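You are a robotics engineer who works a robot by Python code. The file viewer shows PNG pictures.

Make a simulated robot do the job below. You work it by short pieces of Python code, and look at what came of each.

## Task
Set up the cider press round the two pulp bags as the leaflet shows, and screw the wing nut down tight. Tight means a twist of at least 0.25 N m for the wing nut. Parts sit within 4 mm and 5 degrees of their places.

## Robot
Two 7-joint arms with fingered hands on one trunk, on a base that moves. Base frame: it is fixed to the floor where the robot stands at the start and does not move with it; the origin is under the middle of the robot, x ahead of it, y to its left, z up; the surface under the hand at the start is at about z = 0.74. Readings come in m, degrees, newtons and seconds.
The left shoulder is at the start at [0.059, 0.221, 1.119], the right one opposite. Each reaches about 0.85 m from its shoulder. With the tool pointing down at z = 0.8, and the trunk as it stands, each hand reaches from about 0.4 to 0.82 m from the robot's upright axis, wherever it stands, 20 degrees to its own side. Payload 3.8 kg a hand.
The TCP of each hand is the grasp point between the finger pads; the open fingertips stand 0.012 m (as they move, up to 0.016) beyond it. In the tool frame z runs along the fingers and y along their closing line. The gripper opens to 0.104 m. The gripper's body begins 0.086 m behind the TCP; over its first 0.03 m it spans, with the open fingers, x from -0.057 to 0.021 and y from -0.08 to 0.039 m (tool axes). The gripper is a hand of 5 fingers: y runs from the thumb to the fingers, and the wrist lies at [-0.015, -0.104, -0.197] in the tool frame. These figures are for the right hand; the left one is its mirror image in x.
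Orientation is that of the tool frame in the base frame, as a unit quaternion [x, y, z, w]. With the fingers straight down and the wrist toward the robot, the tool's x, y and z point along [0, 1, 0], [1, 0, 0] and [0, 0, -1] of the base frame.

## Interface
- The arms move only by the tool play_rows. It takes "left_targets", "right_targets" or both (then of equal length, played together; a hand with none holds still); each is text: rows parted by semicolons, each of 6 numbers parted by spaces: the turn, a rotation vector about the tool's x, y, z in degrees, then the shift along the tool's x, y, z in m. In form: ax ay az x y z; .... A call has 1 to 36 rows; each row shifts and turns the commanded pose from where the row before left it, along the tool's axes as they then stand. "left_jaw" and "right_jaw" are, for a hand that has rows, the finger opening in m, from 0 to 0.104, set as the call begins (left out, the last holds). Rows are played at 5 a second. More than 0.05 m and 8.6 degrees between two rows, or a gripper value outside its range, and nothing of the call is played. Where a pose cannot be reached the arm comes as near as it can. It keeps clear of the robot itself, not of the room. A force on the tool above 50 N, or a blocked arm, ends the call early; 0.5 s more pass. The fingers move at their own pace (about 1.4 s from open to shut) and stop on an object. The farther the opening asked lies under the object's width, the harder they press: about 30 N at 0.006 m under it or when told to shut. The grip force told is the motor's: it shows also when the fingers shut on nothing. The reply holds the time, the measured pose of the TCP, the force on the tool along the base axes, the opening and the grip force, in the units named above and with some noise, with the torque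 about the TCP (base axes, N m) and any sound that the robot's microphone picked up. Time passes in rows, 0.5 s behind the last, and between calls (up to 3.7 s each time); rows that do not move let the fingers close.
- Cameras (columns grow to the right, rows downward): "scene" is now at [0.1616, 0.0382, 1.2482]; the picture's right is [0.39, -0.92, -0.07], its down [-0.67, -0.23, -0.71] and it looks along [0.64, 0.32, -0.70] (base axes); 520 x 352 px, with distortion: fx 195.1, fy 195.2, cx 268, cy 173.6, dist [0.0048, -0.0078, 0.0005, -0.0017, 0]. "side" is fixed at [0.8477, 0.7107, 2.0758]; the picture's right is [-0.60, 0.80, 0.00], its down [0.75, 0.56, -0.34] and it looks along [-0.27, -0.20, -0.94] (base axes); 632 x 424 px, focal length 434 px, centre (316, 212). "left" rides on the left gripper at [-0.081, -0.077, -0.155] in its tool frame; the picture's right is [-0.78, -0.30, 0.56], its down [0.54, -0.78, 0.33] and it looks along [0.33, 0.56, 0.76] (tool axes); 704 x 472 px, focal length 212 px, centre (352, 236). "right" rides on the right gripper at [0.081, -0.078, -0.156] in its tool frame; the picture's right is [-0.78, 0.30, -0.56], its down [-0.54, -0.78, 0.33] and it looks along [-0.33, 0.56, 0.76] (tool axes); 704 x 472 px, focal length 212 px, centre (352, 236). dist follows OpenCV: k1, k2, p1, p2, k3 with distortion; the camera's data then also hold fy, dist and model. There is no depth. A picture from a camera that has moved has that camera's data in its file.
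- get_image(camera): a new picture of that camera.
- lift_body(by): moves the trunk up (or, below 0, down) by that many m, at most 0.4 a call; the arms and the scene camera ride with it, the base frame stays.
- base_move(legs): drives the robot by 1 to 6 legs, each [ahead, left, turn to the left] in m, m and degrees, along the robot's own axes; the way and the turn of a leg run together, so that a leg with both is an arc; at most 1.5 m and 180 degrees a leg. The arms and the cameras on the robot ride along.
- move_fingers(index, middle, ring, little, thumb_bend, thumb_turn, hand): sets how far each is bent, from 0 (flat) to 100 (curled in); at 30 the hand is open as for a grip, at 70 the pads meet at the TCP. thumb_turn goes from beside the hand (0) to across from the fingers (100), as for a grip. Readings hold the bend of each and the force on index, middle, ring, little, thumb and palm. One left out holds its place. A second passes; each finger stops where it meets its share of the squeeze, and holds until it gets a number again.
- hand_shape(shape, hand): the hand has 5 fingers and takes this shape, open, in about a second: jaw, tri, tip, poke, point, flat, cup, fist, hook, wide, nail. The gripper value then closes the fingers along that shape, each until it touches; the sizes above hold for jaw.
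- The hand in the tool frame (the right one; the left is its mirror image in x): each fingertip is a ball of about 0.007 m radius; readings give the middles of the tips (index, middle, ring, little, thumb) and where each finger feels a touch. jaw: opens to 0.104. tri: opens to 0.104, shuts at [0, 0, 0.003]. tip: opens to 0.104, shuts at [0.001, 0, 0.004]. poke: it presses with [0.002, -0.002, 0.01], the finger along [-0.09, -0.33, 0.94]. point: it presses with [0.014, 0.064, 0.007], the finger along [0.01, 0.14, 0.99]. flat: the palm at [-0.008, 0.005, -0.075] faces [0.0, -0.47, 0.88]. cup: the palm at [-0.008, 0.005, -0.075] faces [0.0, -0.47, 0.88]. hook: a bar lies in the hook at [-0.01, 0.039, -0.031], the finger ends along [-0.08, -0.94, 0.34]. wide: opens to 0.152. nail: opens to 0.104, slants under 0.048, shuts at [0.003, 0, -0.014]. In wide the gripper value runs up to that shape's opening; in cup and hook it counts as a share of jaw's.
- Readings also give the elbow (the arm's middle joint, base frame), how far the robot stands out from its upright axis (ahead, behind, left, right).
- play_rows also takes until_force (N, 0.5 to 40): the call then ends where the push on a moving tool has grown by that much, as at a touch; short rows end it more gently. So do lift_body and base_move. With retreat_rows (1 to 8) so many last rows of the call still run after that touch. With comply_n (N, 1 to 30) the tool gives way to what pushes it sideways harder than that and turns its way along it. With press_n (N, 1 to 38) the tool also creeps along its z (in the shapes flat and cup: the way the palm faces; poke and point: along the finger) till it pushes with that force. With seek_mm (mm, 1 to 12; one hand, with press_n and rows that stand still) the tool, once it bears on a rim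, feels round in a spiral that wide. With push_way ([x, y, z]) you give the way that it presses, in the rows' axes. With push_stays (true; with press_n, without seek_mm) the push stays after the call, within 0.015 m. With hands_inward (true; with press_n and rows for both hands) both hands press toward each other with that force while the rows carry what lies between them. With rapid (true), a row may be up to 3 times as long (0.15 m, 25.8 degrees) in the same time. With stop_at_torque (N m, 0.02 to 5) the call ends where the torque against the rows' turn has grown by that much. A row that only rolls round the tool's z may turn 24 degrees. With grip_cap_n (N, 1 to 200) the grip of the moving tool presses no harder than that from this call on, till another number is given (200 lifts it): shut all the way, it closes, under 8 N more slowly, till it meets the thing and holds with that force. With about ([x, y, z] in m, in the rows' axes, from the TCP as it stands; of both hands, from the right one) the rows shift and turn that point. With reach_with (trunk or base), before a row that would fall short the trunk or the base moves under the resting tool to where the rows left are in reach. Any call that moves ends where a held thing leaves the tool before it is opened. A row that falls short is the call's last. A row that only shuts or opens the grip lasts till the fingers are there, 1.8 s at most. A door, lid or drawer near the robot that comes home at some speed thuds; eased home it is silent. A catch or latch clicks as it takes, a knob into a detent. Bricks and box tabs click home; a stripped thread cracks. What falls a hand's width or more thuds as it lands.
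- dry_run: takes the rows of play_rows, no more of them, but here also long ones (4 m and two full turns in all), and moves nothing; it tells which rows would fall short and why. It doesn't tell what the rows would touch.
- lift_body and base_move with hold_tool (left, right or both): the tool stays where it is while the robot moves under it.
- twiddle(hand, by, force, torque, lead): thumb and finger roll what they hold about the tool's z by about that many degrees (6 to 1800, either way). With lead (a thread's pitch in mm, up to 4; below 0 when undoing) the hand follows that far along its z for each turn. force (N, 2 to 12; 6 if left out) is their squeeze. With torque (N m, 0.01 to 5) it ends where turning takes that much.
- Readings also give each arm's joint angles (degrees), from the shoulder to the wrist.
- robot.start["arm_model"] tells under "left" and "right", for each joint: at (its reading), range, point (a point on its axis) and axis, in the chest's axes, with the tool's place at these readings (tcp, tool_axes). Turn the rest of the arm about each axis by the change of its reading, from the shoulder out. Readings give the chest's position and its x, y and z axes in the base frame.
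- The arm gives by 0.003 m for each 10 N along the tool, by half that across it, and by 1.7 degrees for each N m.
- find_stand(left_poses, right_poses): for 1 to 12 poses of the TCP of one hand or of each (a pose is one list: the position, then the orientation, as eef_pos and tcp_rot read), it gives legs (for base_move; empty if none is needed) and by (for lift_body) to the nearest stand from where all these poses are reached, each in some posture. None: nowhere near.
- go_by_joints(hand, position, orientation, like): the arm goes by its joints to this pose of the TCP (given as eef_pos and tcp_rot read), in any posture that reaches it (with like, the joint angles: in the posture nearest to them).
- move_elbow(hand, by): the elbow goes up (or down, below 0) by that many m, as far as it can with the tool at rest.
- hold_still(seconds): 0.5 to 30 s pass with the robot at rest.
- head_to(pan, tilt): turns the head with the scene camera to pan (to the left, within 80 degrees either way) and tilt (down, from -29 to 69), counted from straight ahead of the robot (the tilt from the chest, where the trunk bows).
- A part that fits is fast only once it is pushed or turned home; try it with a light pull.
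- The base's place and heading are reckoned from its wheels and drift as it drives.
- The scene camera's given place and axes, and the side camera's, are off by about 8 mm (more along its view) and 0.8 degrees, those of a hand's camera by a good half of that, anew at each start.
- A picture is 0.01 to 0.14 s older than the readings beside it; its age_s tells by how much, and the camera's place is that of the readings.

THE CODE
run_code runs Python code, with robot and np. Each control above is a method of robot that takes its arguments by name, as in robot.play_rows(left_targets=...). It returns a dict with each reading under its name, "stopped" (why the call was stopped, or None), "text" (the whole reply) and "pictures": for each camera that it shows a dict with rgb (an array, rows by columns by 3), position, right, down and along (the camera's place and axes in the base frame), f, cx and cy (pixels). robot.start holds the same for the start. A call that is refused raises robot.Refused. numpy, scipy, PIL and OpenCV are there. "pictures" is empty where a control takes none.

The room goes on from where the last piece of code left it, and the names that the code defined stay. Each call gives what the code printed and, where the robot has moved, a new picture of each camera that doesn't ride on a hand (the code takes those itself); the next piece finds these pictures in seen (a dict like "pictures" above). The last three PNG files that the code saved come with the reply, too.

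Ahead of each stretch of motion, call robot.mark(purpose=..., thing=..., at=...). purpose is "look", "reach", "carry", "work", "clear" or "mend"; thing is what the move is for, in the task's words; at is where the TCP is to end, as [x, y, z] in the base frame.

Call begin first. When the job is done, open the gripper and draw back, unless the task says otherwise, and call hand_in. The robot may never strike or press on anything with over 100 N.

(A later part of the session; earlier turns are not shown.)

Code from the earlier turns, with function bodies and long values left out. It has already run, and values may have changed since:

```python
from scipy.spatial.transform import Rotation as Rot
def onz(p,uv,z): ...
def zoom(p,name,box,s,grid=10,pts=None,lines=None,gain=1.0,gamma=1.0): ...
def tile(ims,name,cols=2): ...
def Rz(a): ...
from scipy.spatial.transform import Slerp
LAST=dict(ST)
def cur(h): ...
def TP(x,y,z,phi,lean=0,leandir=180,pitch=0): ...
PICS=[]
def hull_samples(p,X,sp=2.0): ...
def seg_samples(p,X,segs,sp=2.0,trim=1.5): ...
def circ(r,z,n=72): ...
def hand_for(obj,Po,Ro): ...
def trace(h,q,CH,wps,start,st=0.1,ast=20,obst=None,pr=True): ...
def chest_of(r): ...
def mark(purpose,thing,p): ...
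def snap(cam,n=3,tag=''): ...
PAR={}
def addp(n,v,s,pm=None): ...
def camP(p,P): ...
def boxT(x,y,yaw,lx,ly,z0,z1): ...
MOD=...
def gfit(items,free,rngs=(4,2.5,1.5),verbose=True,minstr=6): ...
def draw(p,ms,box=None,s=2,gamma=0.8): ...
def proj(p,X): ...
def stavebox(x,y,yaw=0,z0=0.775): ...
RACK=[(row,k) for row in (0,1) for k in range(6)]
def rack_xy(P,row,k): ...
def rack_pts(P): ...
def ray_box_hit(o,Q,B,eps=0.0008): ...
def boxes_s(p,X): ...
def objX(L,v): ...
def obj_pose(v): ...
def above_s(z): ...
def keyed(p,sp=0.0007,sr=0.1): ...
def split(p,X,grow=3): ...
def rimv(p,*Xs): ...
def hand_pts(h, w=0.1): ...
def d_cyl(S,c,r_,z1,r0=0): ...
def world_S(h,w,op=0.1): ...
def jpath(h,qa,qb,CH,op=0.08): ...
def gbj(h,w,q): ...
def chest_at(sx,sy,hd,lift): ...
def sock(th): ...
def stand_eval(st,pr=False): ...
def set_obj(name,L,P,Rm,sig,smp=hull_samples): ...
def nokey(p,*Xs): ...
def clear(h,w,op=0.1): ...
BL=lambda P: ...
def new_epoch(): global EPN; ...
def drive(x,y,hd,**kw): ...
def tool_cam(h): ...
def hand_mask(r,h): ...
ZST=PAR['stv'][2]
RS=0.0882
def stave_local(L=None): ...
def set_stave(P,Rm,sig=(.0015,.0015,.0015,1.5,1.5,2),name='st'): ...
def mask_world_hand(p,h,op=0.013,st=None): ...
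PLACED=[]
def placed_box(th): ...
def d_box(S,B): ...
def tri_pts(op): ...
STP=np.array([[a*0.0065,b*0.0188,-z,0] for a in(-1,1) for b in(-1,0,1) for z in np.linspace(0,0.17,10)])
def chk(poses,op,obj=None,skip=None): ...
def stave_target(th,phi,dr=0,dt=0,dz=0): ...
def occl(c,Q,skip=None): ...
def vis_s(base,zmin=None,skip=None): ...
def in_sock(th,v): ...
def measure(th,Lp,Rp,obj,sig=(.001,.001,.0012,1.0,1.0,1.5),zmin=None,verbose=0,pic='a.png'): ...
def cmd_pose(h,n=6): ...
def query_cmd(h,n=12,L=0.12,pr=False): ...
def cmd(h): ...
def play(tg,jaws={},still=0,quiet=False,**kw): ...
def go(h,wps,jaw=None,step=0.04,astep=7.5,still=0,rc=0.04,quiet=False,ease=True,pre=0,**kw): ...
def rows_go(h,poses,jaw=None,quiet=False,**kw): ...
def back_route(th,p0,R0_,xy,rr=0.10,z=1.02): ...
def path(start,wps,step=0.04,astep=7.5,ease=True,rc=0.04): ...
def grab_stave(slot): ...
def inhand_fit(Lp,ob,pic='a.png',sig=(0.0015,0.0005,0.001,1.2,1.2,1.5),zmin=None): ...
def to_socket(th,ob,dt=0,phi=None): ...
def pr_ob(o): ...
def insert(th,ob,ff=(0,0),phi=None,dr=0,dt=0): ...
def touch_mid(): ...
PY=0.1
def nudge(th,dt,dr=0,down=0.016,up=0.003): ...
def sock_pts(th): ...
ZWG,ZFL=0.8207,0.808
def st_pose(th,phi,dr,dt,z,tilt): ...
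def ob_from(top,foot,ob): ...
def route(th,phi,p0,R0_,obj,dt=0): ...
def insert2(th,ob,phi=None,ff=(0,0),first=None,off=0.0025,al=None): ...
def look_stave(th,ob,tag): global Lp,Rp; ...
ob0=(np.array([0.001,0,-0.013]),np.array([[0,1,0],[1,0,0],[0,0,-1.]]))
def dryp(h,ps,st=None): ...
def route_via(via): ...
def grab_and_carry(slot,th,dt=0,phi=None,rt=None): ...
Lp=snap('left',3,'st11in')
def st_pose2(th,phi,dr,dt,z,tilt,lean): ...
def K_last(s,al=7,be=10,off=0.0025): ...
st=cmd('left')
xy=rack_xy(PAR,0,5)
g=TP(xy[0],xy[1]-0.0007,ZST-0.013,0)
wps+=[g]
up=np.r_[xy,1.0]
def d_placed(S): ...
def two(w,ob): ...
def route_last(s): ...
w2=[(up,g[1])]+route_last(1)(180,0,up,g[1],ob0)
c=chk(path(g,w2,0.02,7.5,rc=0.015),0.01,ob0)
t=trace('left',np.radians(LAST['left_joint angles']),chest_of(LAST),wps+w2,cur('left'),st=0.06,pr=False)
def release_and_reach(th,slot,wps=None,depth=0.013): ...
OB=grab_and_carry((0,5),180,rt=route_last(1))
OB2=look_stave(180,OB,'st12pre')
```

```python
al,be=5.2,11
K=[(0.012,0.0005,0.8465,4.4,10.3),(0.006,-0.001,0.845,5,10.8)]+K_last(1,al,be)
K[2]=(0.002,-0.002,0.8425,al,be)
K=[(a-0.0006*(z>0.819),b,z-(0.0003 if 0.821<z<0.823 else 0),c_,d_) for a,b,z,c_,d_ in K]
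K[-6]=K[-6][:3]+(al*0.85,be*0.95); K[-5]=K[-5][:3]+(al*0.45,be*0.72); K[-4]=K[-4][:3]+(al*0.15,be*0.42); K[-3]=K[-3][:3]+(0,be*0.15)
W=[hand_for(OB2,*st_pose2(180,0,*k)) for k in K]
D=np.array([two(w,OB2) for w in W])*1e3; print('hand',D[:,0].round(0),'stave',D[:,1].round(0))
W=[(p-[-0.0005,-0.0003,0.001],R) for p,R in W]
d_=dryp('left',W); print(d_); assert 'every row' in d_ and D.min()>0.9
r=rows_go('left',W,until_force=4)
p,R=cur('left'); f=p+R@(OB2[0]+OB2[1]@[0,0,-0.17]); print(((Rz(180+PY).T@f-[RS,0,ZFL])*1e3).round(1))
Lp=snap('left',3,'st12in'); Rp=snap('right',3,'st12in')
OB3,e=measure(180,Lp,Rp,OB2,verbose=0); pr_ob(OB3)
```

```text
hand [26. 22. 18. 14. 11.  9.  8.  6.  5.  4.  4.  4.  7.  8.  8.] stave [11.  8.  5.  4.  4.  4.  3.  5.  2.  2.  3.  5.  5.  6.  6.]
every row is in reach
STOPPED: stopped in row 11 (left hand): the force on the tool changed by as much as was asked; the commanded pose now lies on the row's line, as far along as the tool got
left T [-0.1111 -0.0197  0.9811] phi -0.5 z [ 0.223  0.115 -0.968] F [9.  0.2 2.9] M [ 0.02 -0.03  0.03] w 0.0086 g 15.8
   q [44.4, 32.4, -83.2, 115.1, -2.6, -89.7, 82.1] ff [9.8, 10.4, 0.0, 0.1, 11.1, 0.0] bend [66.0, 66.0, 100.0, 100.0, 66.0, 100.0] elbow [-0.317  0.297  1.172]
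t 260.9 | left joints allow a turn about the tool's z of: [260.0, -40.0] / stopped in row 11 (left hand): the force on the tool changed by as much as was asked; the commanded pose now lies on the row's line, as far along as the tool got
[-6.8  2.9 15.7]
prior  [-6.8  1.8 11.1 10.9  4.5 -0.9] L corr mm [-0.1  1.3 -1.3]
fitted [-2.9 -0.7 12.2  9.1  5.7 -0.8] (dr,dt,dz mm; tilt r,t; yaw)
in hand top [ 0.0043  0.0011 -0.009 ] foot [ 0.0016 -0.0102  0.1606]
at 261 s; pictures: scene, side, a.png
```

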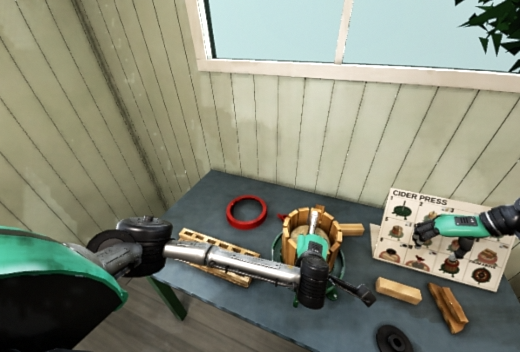

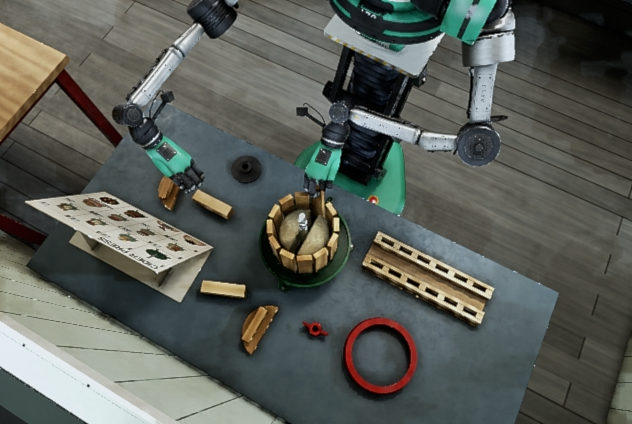

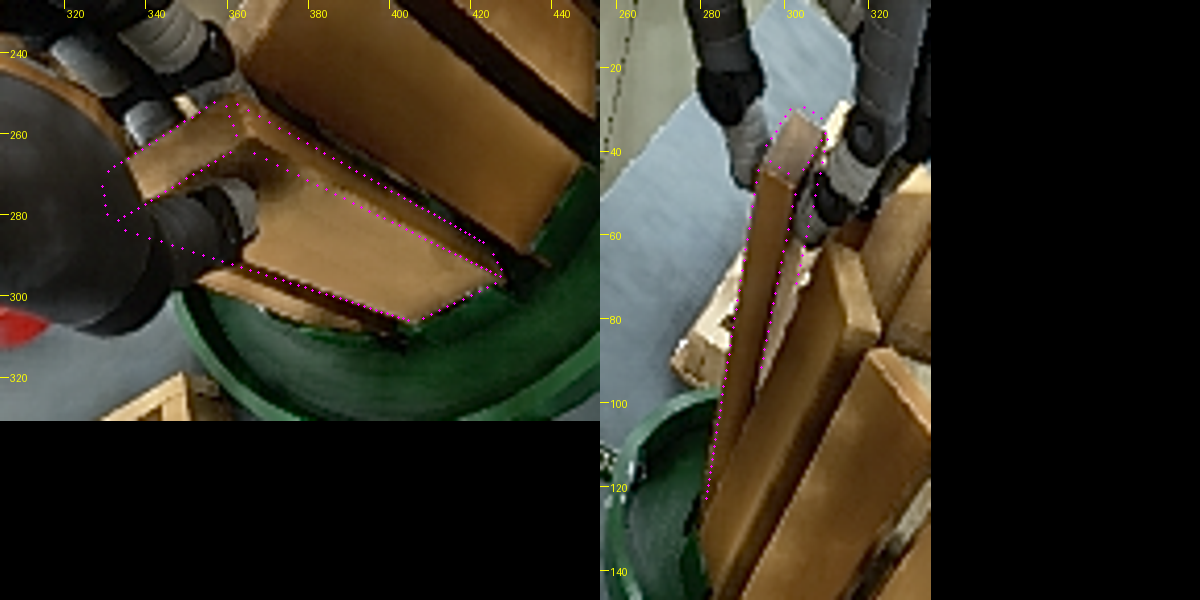

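```python
o1,x=inhand_fit(Lp,OB3,pic='b.png',sig=(0.002,0.002,0.001,2,2,3))
query_cmd('left',pr=True)
ob=ob_from([0.004,0.0,-0.0089],np.array([o1[0][0]+(o1[1]@[0,0,-0.17])[0]+0.0004,-0.008,0.1609]),OB2); pr_ob(ob)
W=[hand_for(ob,*st_pose2(180,0,*k)) for k in[(-0.0003,0.0,0.8243,4.2,7),(-0.0003,0.0,0.8243,2.6,4.3)]]
print([two(w,ob) for w in W],[w[0] for w in W])
mark('mend','stave',W[-1][0])
r=rows_go('left',W)
Lp=snap('left',5,'st12b'); Rp=snap('right',3,'st12b')
o2,x=inhand_fit(Lp,ob,pic='c.png',sig=(0.002,0.001,0.0007,2,2,3))
OB4,e=measure(180,Lp,Rp,o2,sig=(.001,.001,.0012,0.7,0.7,1.5)); pr_ob(OB4)
```

```text
fit [-0.0025  0.002   0.0011  0.2648  1.2374 -0.7278  0.1701] 
 sd [0.0004 0.0005 0.0008 0.1705 0.1762 0.482  0.0007] 
 res [(141, 0.23)]
in hand top [ 0.0016  0.003  -0.008 ] foot [ 0.0024 -0.009   0.1617] ymid 0.0003499999999999996
cmd left 12 [-0.1155 -0.0197  0.977 ] meas-cmd mm [4.4 0.  4.1] deg [ 0.22 -0.57  0.05] res 0.12
in hand top [ 0.004   0.     -0.0089] foot [ 0.0028 -0.008   0.1609]
[(np.float64(0.0021302760059822706), np.float64(0.005393854183005375)), (np.float64(0.0023869790060748308), np.float64(0.005351257230192211))] [array([-0.107 , -0.0159,  0.9835]), array([-0.0995, -0.0114,  0.9846])]
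left T [-0.0996 -0.0114  0.9864] phi -0.1 z [ 0.123  0.053 -0.991] F [-0.5 -0.  -0.9] M [0.02 0.03 0.07] w 0.0081 g 15.2
   q [45.2, 35.3, -78.1, 114.9, 7.2, -84.9, 79.4] ff [6.8, 7.3, 0.0, 0.0, 14.3, 0.0] bend [68.0, 67.0, 100.0, 100.0, 66.0, 100.0] elbow [-0.317  0.31   1.183]
t 261.8 | left joints allow a turn about the tool's z of: [240.0, -90.0]
   err mm [-0.   0.   1.8] deg [ 0.   -0.07 -0.04]
fit [-0.002   0.0003  0.0004 -0.6581 -0.8436  0.5873  0.17  ] 
 sd [0.0003 0.0003 0.0006 0.1406 0.1662 0.4303 0.0007] 
 res [(117, 0.18)]
in hand top [ 0.0021  0.0003 -0.0084] foot [-0.0015 -0.0058  0.1614] ymid -0.0015999999999999999
prior  [-1.7  4.  13.9  5.   1.8 -0.9] L corr mm [-0.7  0.3 -0.4]
fitted [-1.   4.8 14.3  4.8  1.6 -1.3] (dr,dt,dz mm; tilt r,t; yaw)
in hand top [ 0.0021 -0.0009 -0.0086] foot [-0.0021 -0.0075  0.1612]
at 262 s; pictures: scene, side, b.png, c.png, a.png
```

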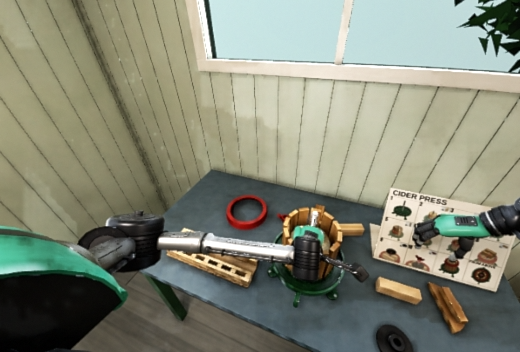

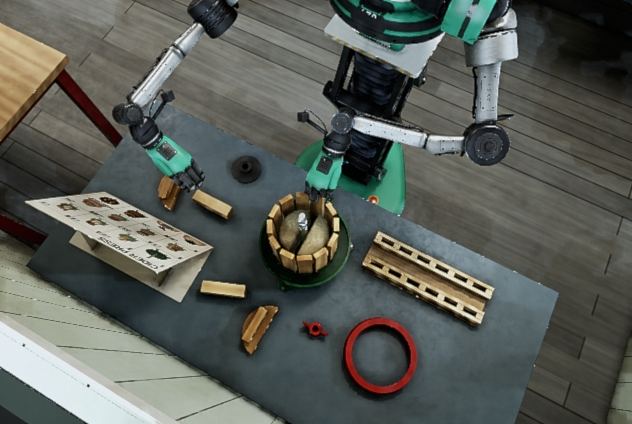

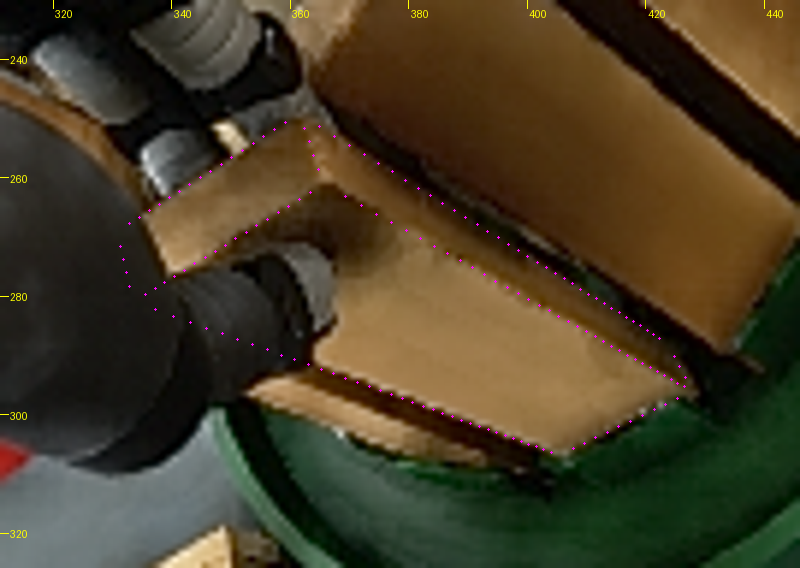

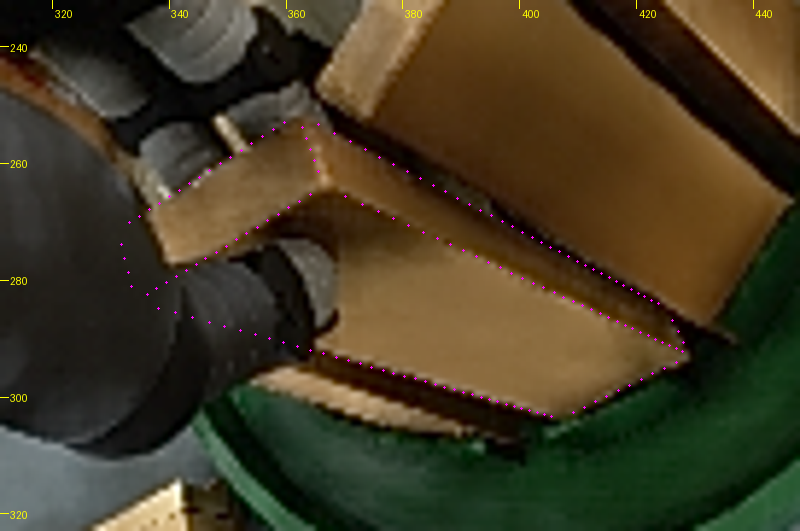

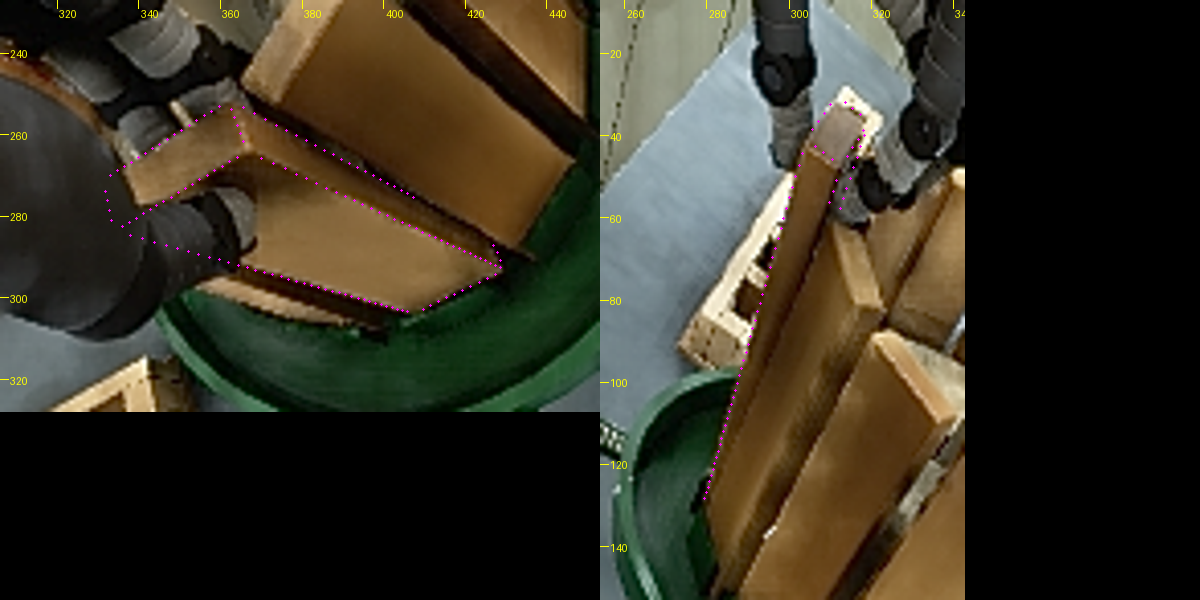

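```python
ob=ob_from([0.0021,-0.0007,-0.0089],np.array([-0.0017,-0.007,0.1609]),OB4)
W=[hand_for(ob,*st_pose2(180,0,*k)) for k in[(-0.0006,0.001,0.8235,1.5,3.2),(-0.0004,-0.0003,0.8228,1.3,2.0)]]
print([two(w,ob) for w in W],[w[0] for w in W])
mark('carry','stave',hand_for(ob,*st_pose2(180,0,0,0,ZFL,0,0))[0])
r=rows_go('left',W)
Lp=snap('left',6,'st12c'); Rp=snap('right',3,'st12c')
o2,x=inhand_fit(Lp,ob,pic='c.png',sig=(0.002,0.001,0.0007,2,2,3))
OB5,e=measure(180,Lp,Rp,o2,sig=(.001,.001,.0012,0.7,0.7,1.5)); pr_ob(OB5)
```

```text
[(np.float64(0.004453820345805857), np.float64(0.004719285497255982)), (np.float64(0.0058376190212505105), np.float64(0.0054969748014855775))] [array([-0.0955, -0.0073,  0.9843]), array([-0.0923, -0.0054,  0.9837])]
left T [-0.0916 -0.0075  0.9846] phi 1.0 z [ 0.075  0.042 -0.996] F [-0.1  0.2 -0.8] M [-0.01  0.    0.  ] w 0.0082 g 15.7
   q [45.6, 35.6, -76.1, 113.4, 11.4, -84.0, 77.9] ff [6.8, 7.1, 0.1, 0.0, 14.0, 0.0] bend [68.0, 67.0, 100.0, 100.0, 66.0, 100.0] elbow [-0.314  0.31   1.189]
t 262.5 | left joints allow a turn about the tool's z of: [240.0, -50.0]
   err mm [ 0.7 -2.1  0.9] deg [-0.23 -0.21 -0.26]
fit [ 0.0007  0.0002 -0.0001  0.0414  0.6874 -0.8121  0.17  ] 
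 sd [0.0003 0.0003 0.0006 0.1382 0.1724 0.4038 0.0007] 
 res [(128, 0.16)]
in hand top [ 0.0027 -0.0005 -0.009 ] foot [ 0.0008 -0.0069  0.1608] ymid -0.0017749999999999997
prior  [-1.7 -0.7 12.5  2.2  1.7  0.6] L corr mm [-0.1  0.7  0. ]
fitted [-1.3 -0.3 12.9  2.2  1.7  0.4] (dr,dt,dz mm; tilt r,t; yaw)
in hand top [ 0.0031 -0.0009 -0.0094] foot [ 0.0011 -0.0073  0.1605]
at 263 s; pictures: scene, side, c.png, a.png
```

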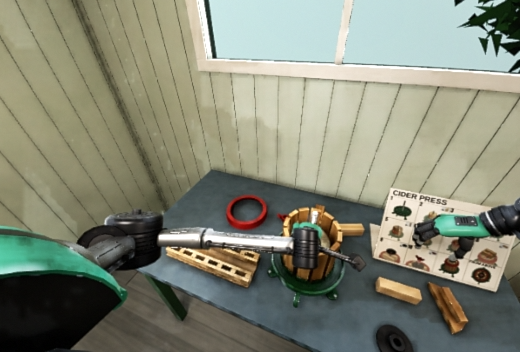

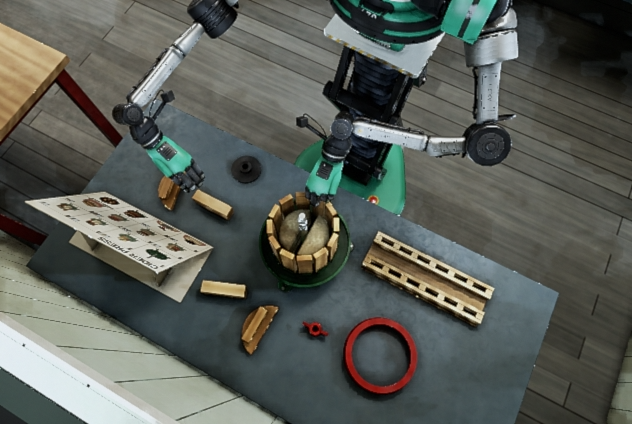

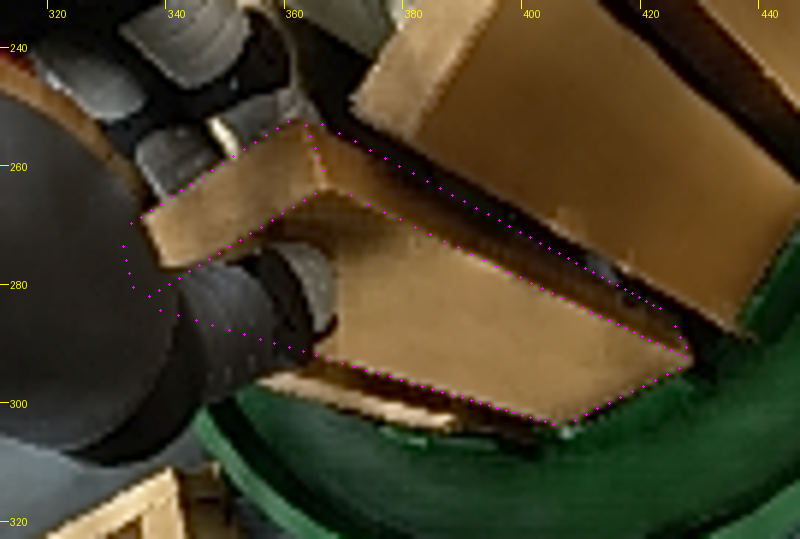

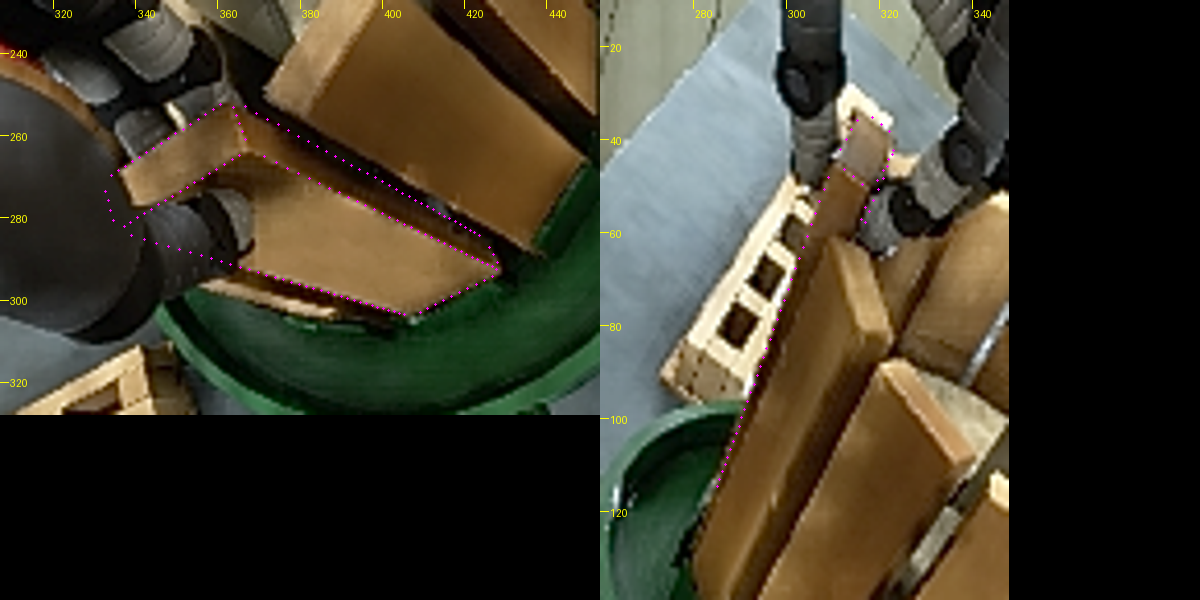

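```python
st=cmd('left'); ob=ob_from([0.0028,-0.0007,-0.009],np.array([0.0006,-0.0075,0.1607]),OB5)
b=np.array([0,-0.0004,0])
W=[(st[0]+b-[0,0,0.0035],st[1]),(st[0]+b-[0,0,0.007],st[1])]+[hand_for(ob,*st_pose2(180,0,*k)) for k in[(0,0,0.8125,0.7,1.0),(0,0,0.809,0,0.2),(0,0,0.8045,0,0)]]
W[2:]=[(p+[0,0.001,0],R) for p,R in W[2:]]
print(np.array([w[0] for w in W]))
r=rows_go('left',W,until_force=4)
p,R=cur('left'); f=p+R@(ob[0]+ob[1]@[0,0,-0.17]); print(((Rz(180+PY).T@f-[RS,0,ZFL])*1e3).round(1))
Lp=snap('left',4,'st12d'); Rp=snap('right',3,'st12d')
o2,x=inhand_fit(Lp,ob,pic=None,sig=(0.002,0.001,0.0007,2,2,3),zmin=0.835)
OB6,e=measure(180,Lp,Rp,o2,sig=(.001,.001,.0012,0.7,0.7,1.5),zmin=0.835); pr_ob(OB6)
```

```text
[[-0.0923 -0.0058  0.9802]
 [-0.0923 -0.0058  0.9767]
 [-0.0899 -0.0038  0.9734]
 [-0.0877 -0.0018  0.97  ]
 [-0.0871 -0.0018  0.9655]]
STOPPED: stopped in row 5 (left hand): the force on the tool changed by as much as was asked; the commanded pose now lies on the row's line, as far along as the tool got
left T [-0.0868 -0.0016  0.9711] phi 0.7 z [ 0.045  0.01  -0.999] F [0.3 0.6 1.4] M [-0.04  0.02  0.  ] w 0.0082 g 15.2
   q [44.4, 36.7, -75.1, 111.3, 13.2, -79.5, 77.3] ff [7.0, 7.3, 0.0, 0.1, 14.5, 0.0] bend [68.0, 67.0, 100.0, 100.0, 66.0, 100.0] elbow [-0.32   0.317  1.184]
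t 264.3 | left joints allow a turn about the tool's z of: [230.0, -100.0] / stopped in row 5 (left hand): the force on the tool changed by as much as was asked; the commanded pose now lies on the row's line, as far along as the tool got
[-1.  -0.6  2.1]
fit [-0.0019 -0.0002  0.0003 -0.049   0.2445 -0.0892  0.17  ] 
 sd [0.0004 0.0003 0.0006 0.6084 0.5746 0.6711 0.0007] 
 res [(99, 0.15)]
in hand top [ 0.0008 -0.0009 -0.0087] foot [-0.0007 -0.0075  0.1611] ymid -0.0017749999999999997
prior  [-1.5 -0.7 -2.1  0.3  0.   0.1] L corr mm [ 0.4  1.3 -0.6]
fitted [-1.4 -0.7 -2.   0.3  0.   0.1] (dr,dt,dz mm; tilt r,t; yaw)
in hand top [ 0.002  -0.0005 -0.0082] foot [ 0.0007 -0.0071  0.1617]
at 264 s; pictures: scene, side, a.png
```

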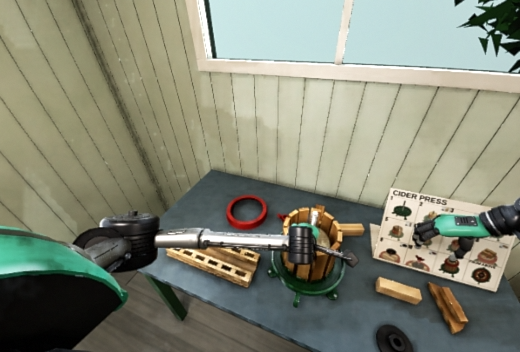

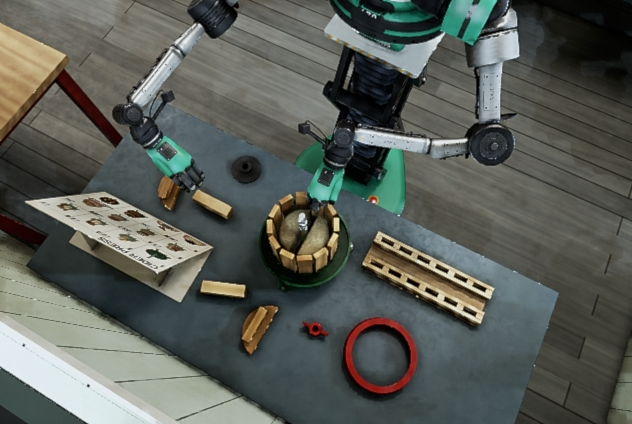

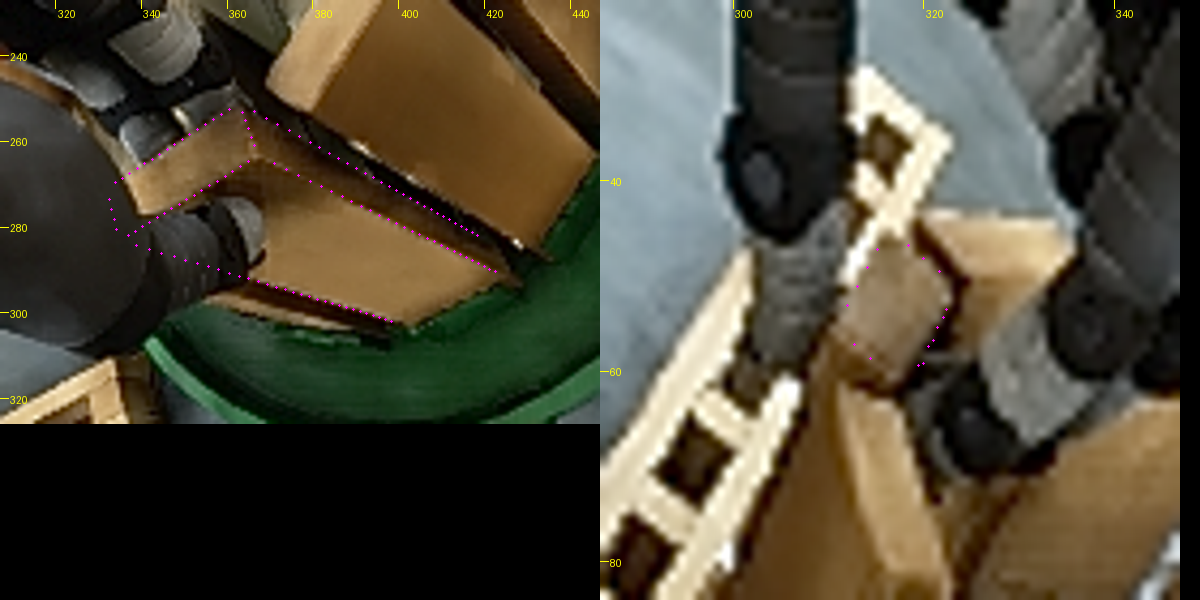

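```python
Hc=np.array([0.195,0.343,0.76]); cand=[]
for i,p in enumerate(PICS):
    try: c=camP(p,PAR)
    except Exception as ex: continue
    if (Hc-c['position'])@c['along']<0.05: continue
    uv=proj(c,circ(0.195,0.343,0.11,0.76) if False else Hc+0.11*np.c_[np.cos(np.linspace(0,6.28,24)),np.sin(np.linspace(0,6.28,24)),np.zeros(24)])
    H,W=p['rgb'].shape[:2]; ins=((uv>0)&(uv<[W,H])).all(1)
    if ins.sum()<12: continue
    im=p['rgb'].astype(int); b=[int(max(0,uv[:,0].min()-8)),int(max(0,uv[:,1].min()-8)),int(min(W,uv[:,0].max()+8)),int(min(H,uv[:,1].max()+8))]
    sub=im[b[1]:b[3],b[0]:b[2]]; red=((sub[...,0]>70)&(sub[...,0]>2*sub[...,1])&(sub[...,0]>2*sub[...,2])).sum()
    cand.append((red,i,p['cam'],p['tag'],b,c['position'].round(2)))
cand.sort(key=lambda a:-a[0])
for a in cand[:24]: print(a)
tile([zoom(PICS[a[1]],None,a[4],450/max(a[4][2]-a[4][0],a[4][3]-a[4][1]),20,gamma=0.7) for a in cand[:9]],'a.png',3)
```

```text
(np.int64(5983), 37, 'right', 'bag2 lifted', [225, 0, 360, 168], array([0.16, 0.03, 0.94]))
(np.int64(5539), 36, 'right', 'at bag2', [244, 0, 374, 163], array([0.16, 0.04, 0.91]))
(np.int64(5283), 33, 'right', 'pre bag2', [201, 0, 340, 177], array([0.15, 0.04, 0.98]))
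(np.int64(2489), 71, 'left', 'st2pre_b', [247, 340, 330, 472], array([-0.03, -0.08,  1.17]))
(np.int64(2454), 69, 'left', 'st2pre', [246, 340, 330, 472], array([-0.03, -0.08,  1.17]))
(np.int64(2432), 109, 'left', 'st9pre', [285, 349, 371, 472], array([-0.2 ,  0.09,  1.15]))
(np.int64(2219), 111, 'left', 'st9in', [254, 356, 351, 472], array([-0.16,  0.11,  1.13]))
(np.int64(1883), 72, 'left', 'st2in', [222, 343, 310, 472], array([-0.04, -0.07,  1.13]))
(np.int64(1772), 119, 'left', 'st11in', [247, 283, 316, 394], array([-0.2 ,  0.01,  1.12]))
(np.int64(1527), 23, 'left', '', [373, 71, 474, 160], array([-0.31,  0.29,  1.17]))
(np.int64(1503), 117, 'left', 'st11pre', [270, 282, 333, 382], array([-0.22, -0.02,  1.15]))
(np.int64(1462), 18, 'side', '', [331, 312, 424, 409], array([0.29, 0.2 , 2.07]))
(np.int64(1461), 5, 'side', '', [331, 312, 424, 409], array([0.29, 0.2 , 2.07]))
(np.int64(1461), 12, 'side', '', [331, 312, 424, 409], array([0.29, 0.2 , 2.07]))
(np.int64(1459), 15, 'side', '', [331, 312, 424, 409], array([0.29, 0.2 , 2.07]))
(np.int64(1458), 9, 'side', '', [331, 312, 424, 409], array([0.29, 0.2 , 2.07]))
(np.int64(1457), 2, 'side', '', [331, 312, 424, 409], array([0.29, 0.2 , 2.07]))
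(np.int64(1456), 44, 'side', '', [331, 312, 424, 409], array([0.29, 0.2 , 2.07]))
(np.int64(1455), 39, 'side', '', [331, 312, 424, 409], array([0.29, 0.2 , 2.07]))
(np.int64(1451), 35, 'side', '', [331, 312, 424, 409], array([0.29, 0.2 , 2.07]))
(np.int64(1448), 22, 'side', '', [331, 312, 424, 409], array([0.29, 0.2 , 2.07]))
(np.int64(1441), 42, 'side', '', [331, 312, 424, 409], array([0.29, 0.2 , 2.07]))
(np.int64(1437), 29, 'side', '', [331, 312, 424, 409], array([0.29, 0.2 , 2.07]))
(np.int64(1435), 53, 'side', '', [331, 312, 424, 409], array([0.29, 0.2 , 2.07]))
at 264 s; pictures: a.png
```

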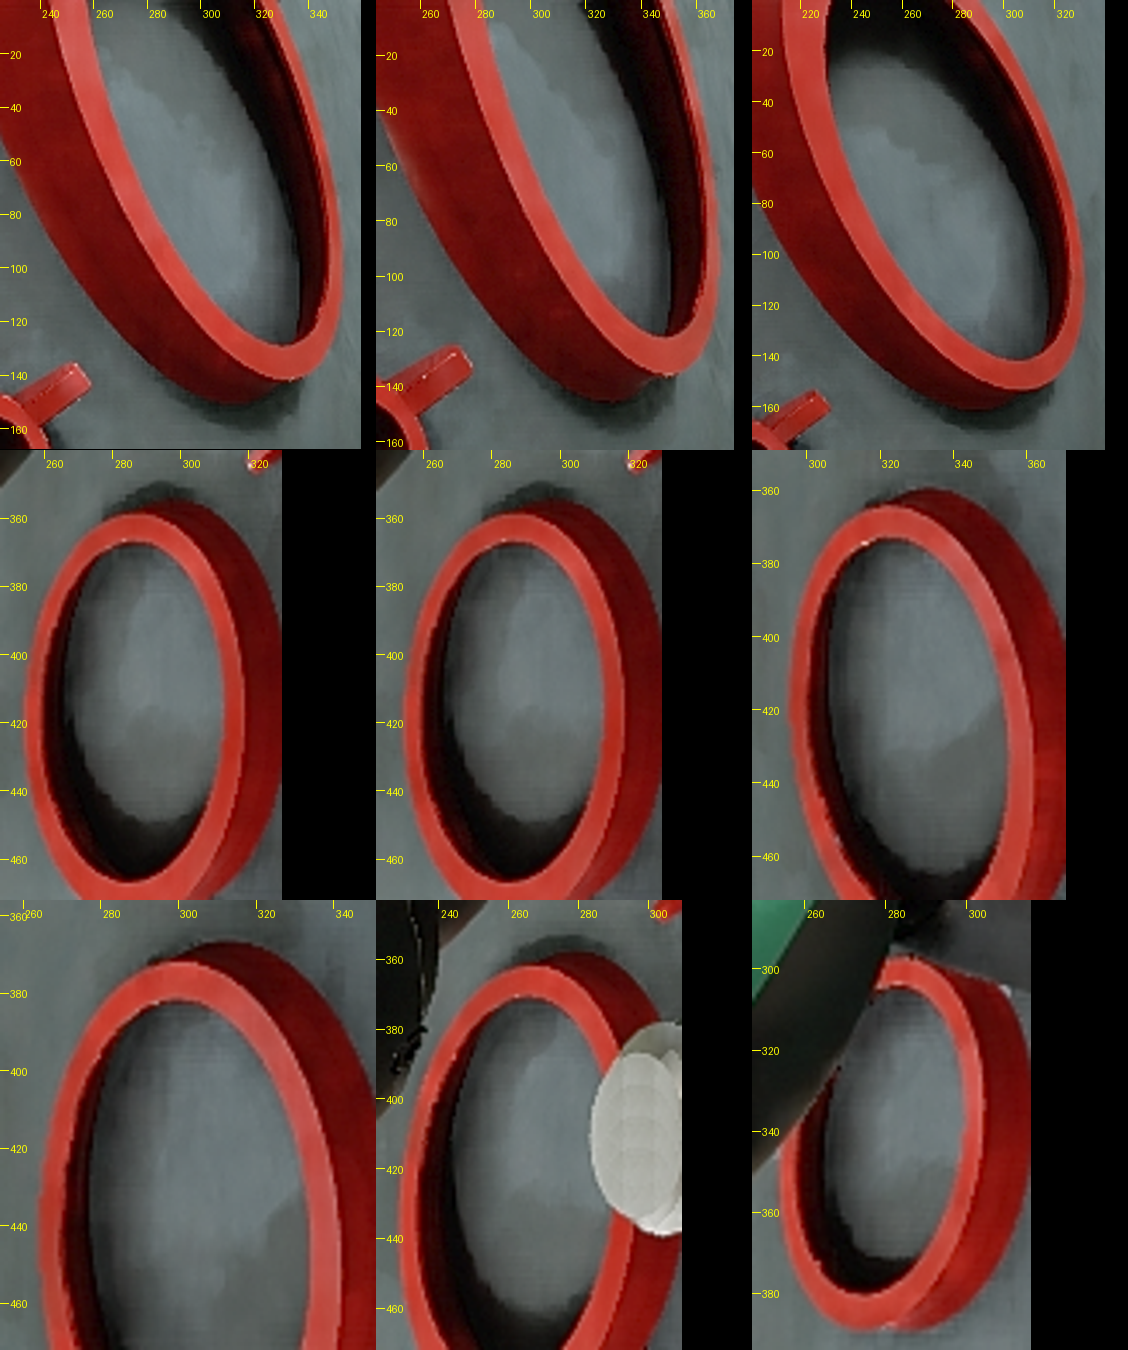

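```python
NH=72
def hoop_local(g): return np.vstack([circ(g[0],0,NH),circ(g[1],0,NH),circ(g[2],-g[3],NH)])   # origin: centre of top face; outer top, lip inner, outer bottom
def hoop_s(p,X):
    segs=[(k,(k+1)%NH) for k in range(NH)]+[(NH+k,NH+(k+1)%NH) for k in range(NH)]
    i,j,t=seg_samples(p,X,segs,trim=0)
    idx=np.r_[0:NH,2*NH:3*NH]; a,b,c=hull_samples(p,X[idx]); k=(a>=NH)&(b>=NH)
    return np.r_[i,idx[a[k]]],np.r_[j,idx[b[k]]],np.r_[t,c[k]]
addp('hg',[0.103,0.087,0.11,0.04],[0.005,0.005,0.005,0.006]); addp('hp',[0.195,0.343],[0.006,0.006])
MOD['hoop']=(lambda P:hoop_local(P['hg'])+[P['hp'][0],P['hp'][1],0.7397+P['hg'][3]],hoop_s)
ids=[37,36,33,71,109,111,119,23,66,117]
for i in ids: keyed(PICS[i])
gfit([(PICS[i],['hoop']) for i in ids],['hg','hp'],rngs=(6,4,2.5,1.5),verbose=2)
def boxof(p,X,pad=10):
    uv=proj(camP(p,PAR),X); H,W=p['rgb'].shape[:2]
    return [int(max(0,uv[:,0].min()-pad)),int(max(0,uv[:,1].min()-pad)),int(min(W,uv[:,0].max()+pad)),int(min(H,uv[:,1].max()+pad))]
def sheet(ids,ms,X,name,size=450,cols=3,pad=10,gamma=0.7):
    ims=[]
    for i in ids:
        p=PICS[i] if isinstance(i,(int,np.integer)) else i
        b=boxof(p,X,pad); ims.append(draw(p,ms,b,size/max(b[2]-b[0],b[3]-b[1]),gamma=gamma))
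    tile(ims,name,cols)
sheet(ids[:9],['hoop'],MOD['hoop'][0](PAR),'a.png')
```

```text
hg [0.0922 0.0922 0.1106 0.0362] sd [0.0002 0.0002 0.0003 0.0002]
hp [0.1833 0.3456] sd [0.0002 0.0003]
  right bag2 lifted [('hoop', 329, 0.67)]
  right at bag2 [('hoop', 316, 0.83)]
  right pre bag2 [('hoop', 367, 0.54)]
  left st2pre_b [('hoop', 260, 0.9)]
  left st9pre [('hoop', 250, 0.32)]
  left st9in [('hoop', 229, 0.34)]
  left st11in [('hoop', 137, 0.42)]
  left  [('hoop', 185, 0.83)]
  left pre2 [('hoop', 133, 0.46)]
  left st11pre [('hoop', 123, 0.48)]
at 264 s; pictures: a.png
```

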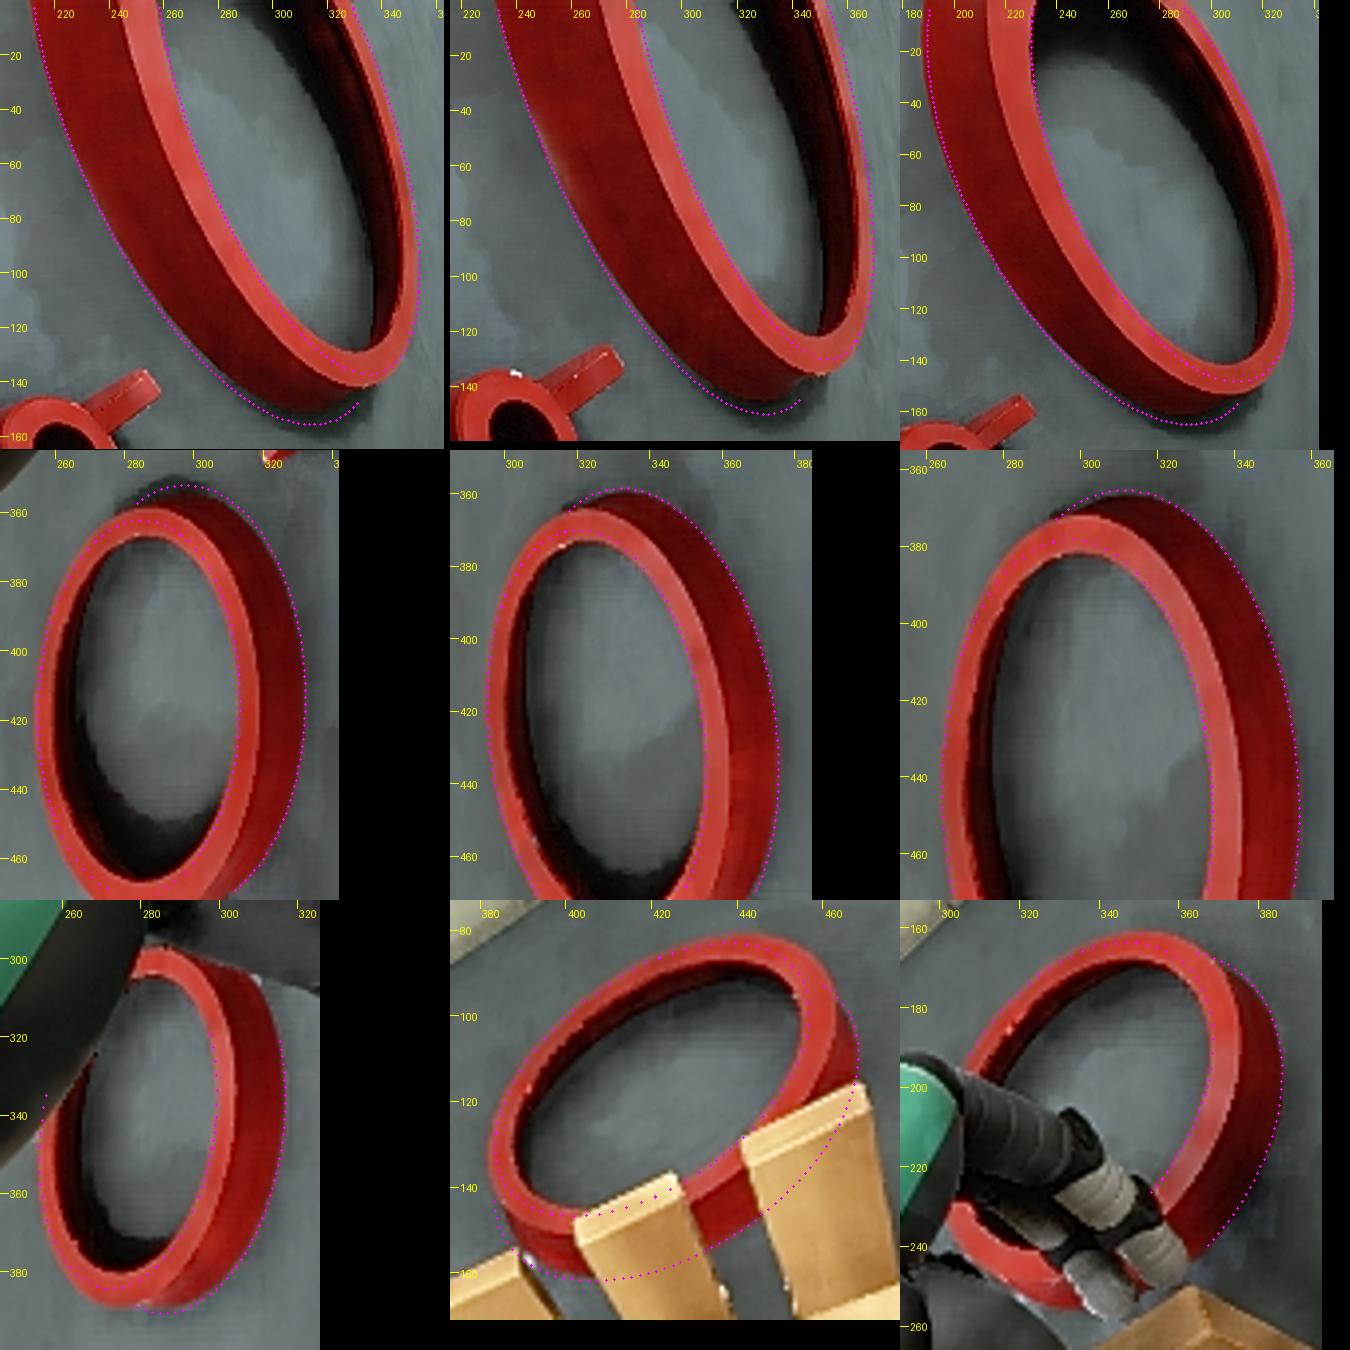

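```python
addp('hg',[0.101,0.085,0.106,0.035],[0.003,0.003,0.004,0.004]); addp('hp',[0.179,0.342],[0.006,0.006])
gfit([(PICS[i],['hoop']) for i in ids],['hg','hp'],rngs=(2.5,2,1.5,1.2),verbose=2)
sheet(ids[:9],['hoop'],MOD['hoop'][0](PAR),'a.png')
```

```text
hg [0.1008 0.0844 0.1063 0.0333] sd [0.0001 0.0001 0.0001 0.0001]
hp [0.179  0.3424] sd [0.0001 0.0001]
  right bag2 lifted [('hoop', 360, 0.14)]
  right at bag2 [('hoop', 338, 0.11)]
  right pre bag2 [('hoop', 397, 0.24)]
  left st2pre_b [('hoop', 262, 0.48)]
  left st9pre [('hoop', 252, 0.1)]
  left st9in [('hoop', 234, 0.1)]
  left st11in [('hoop', 142, 0.25)]
  left  [('hoop', 182, 0.21)]
  left pre2 [('hoop', 126, 0.13)]
  left st11pre [('hoop', 127, 0.32)]
at 264 s; pictures: a.png
```

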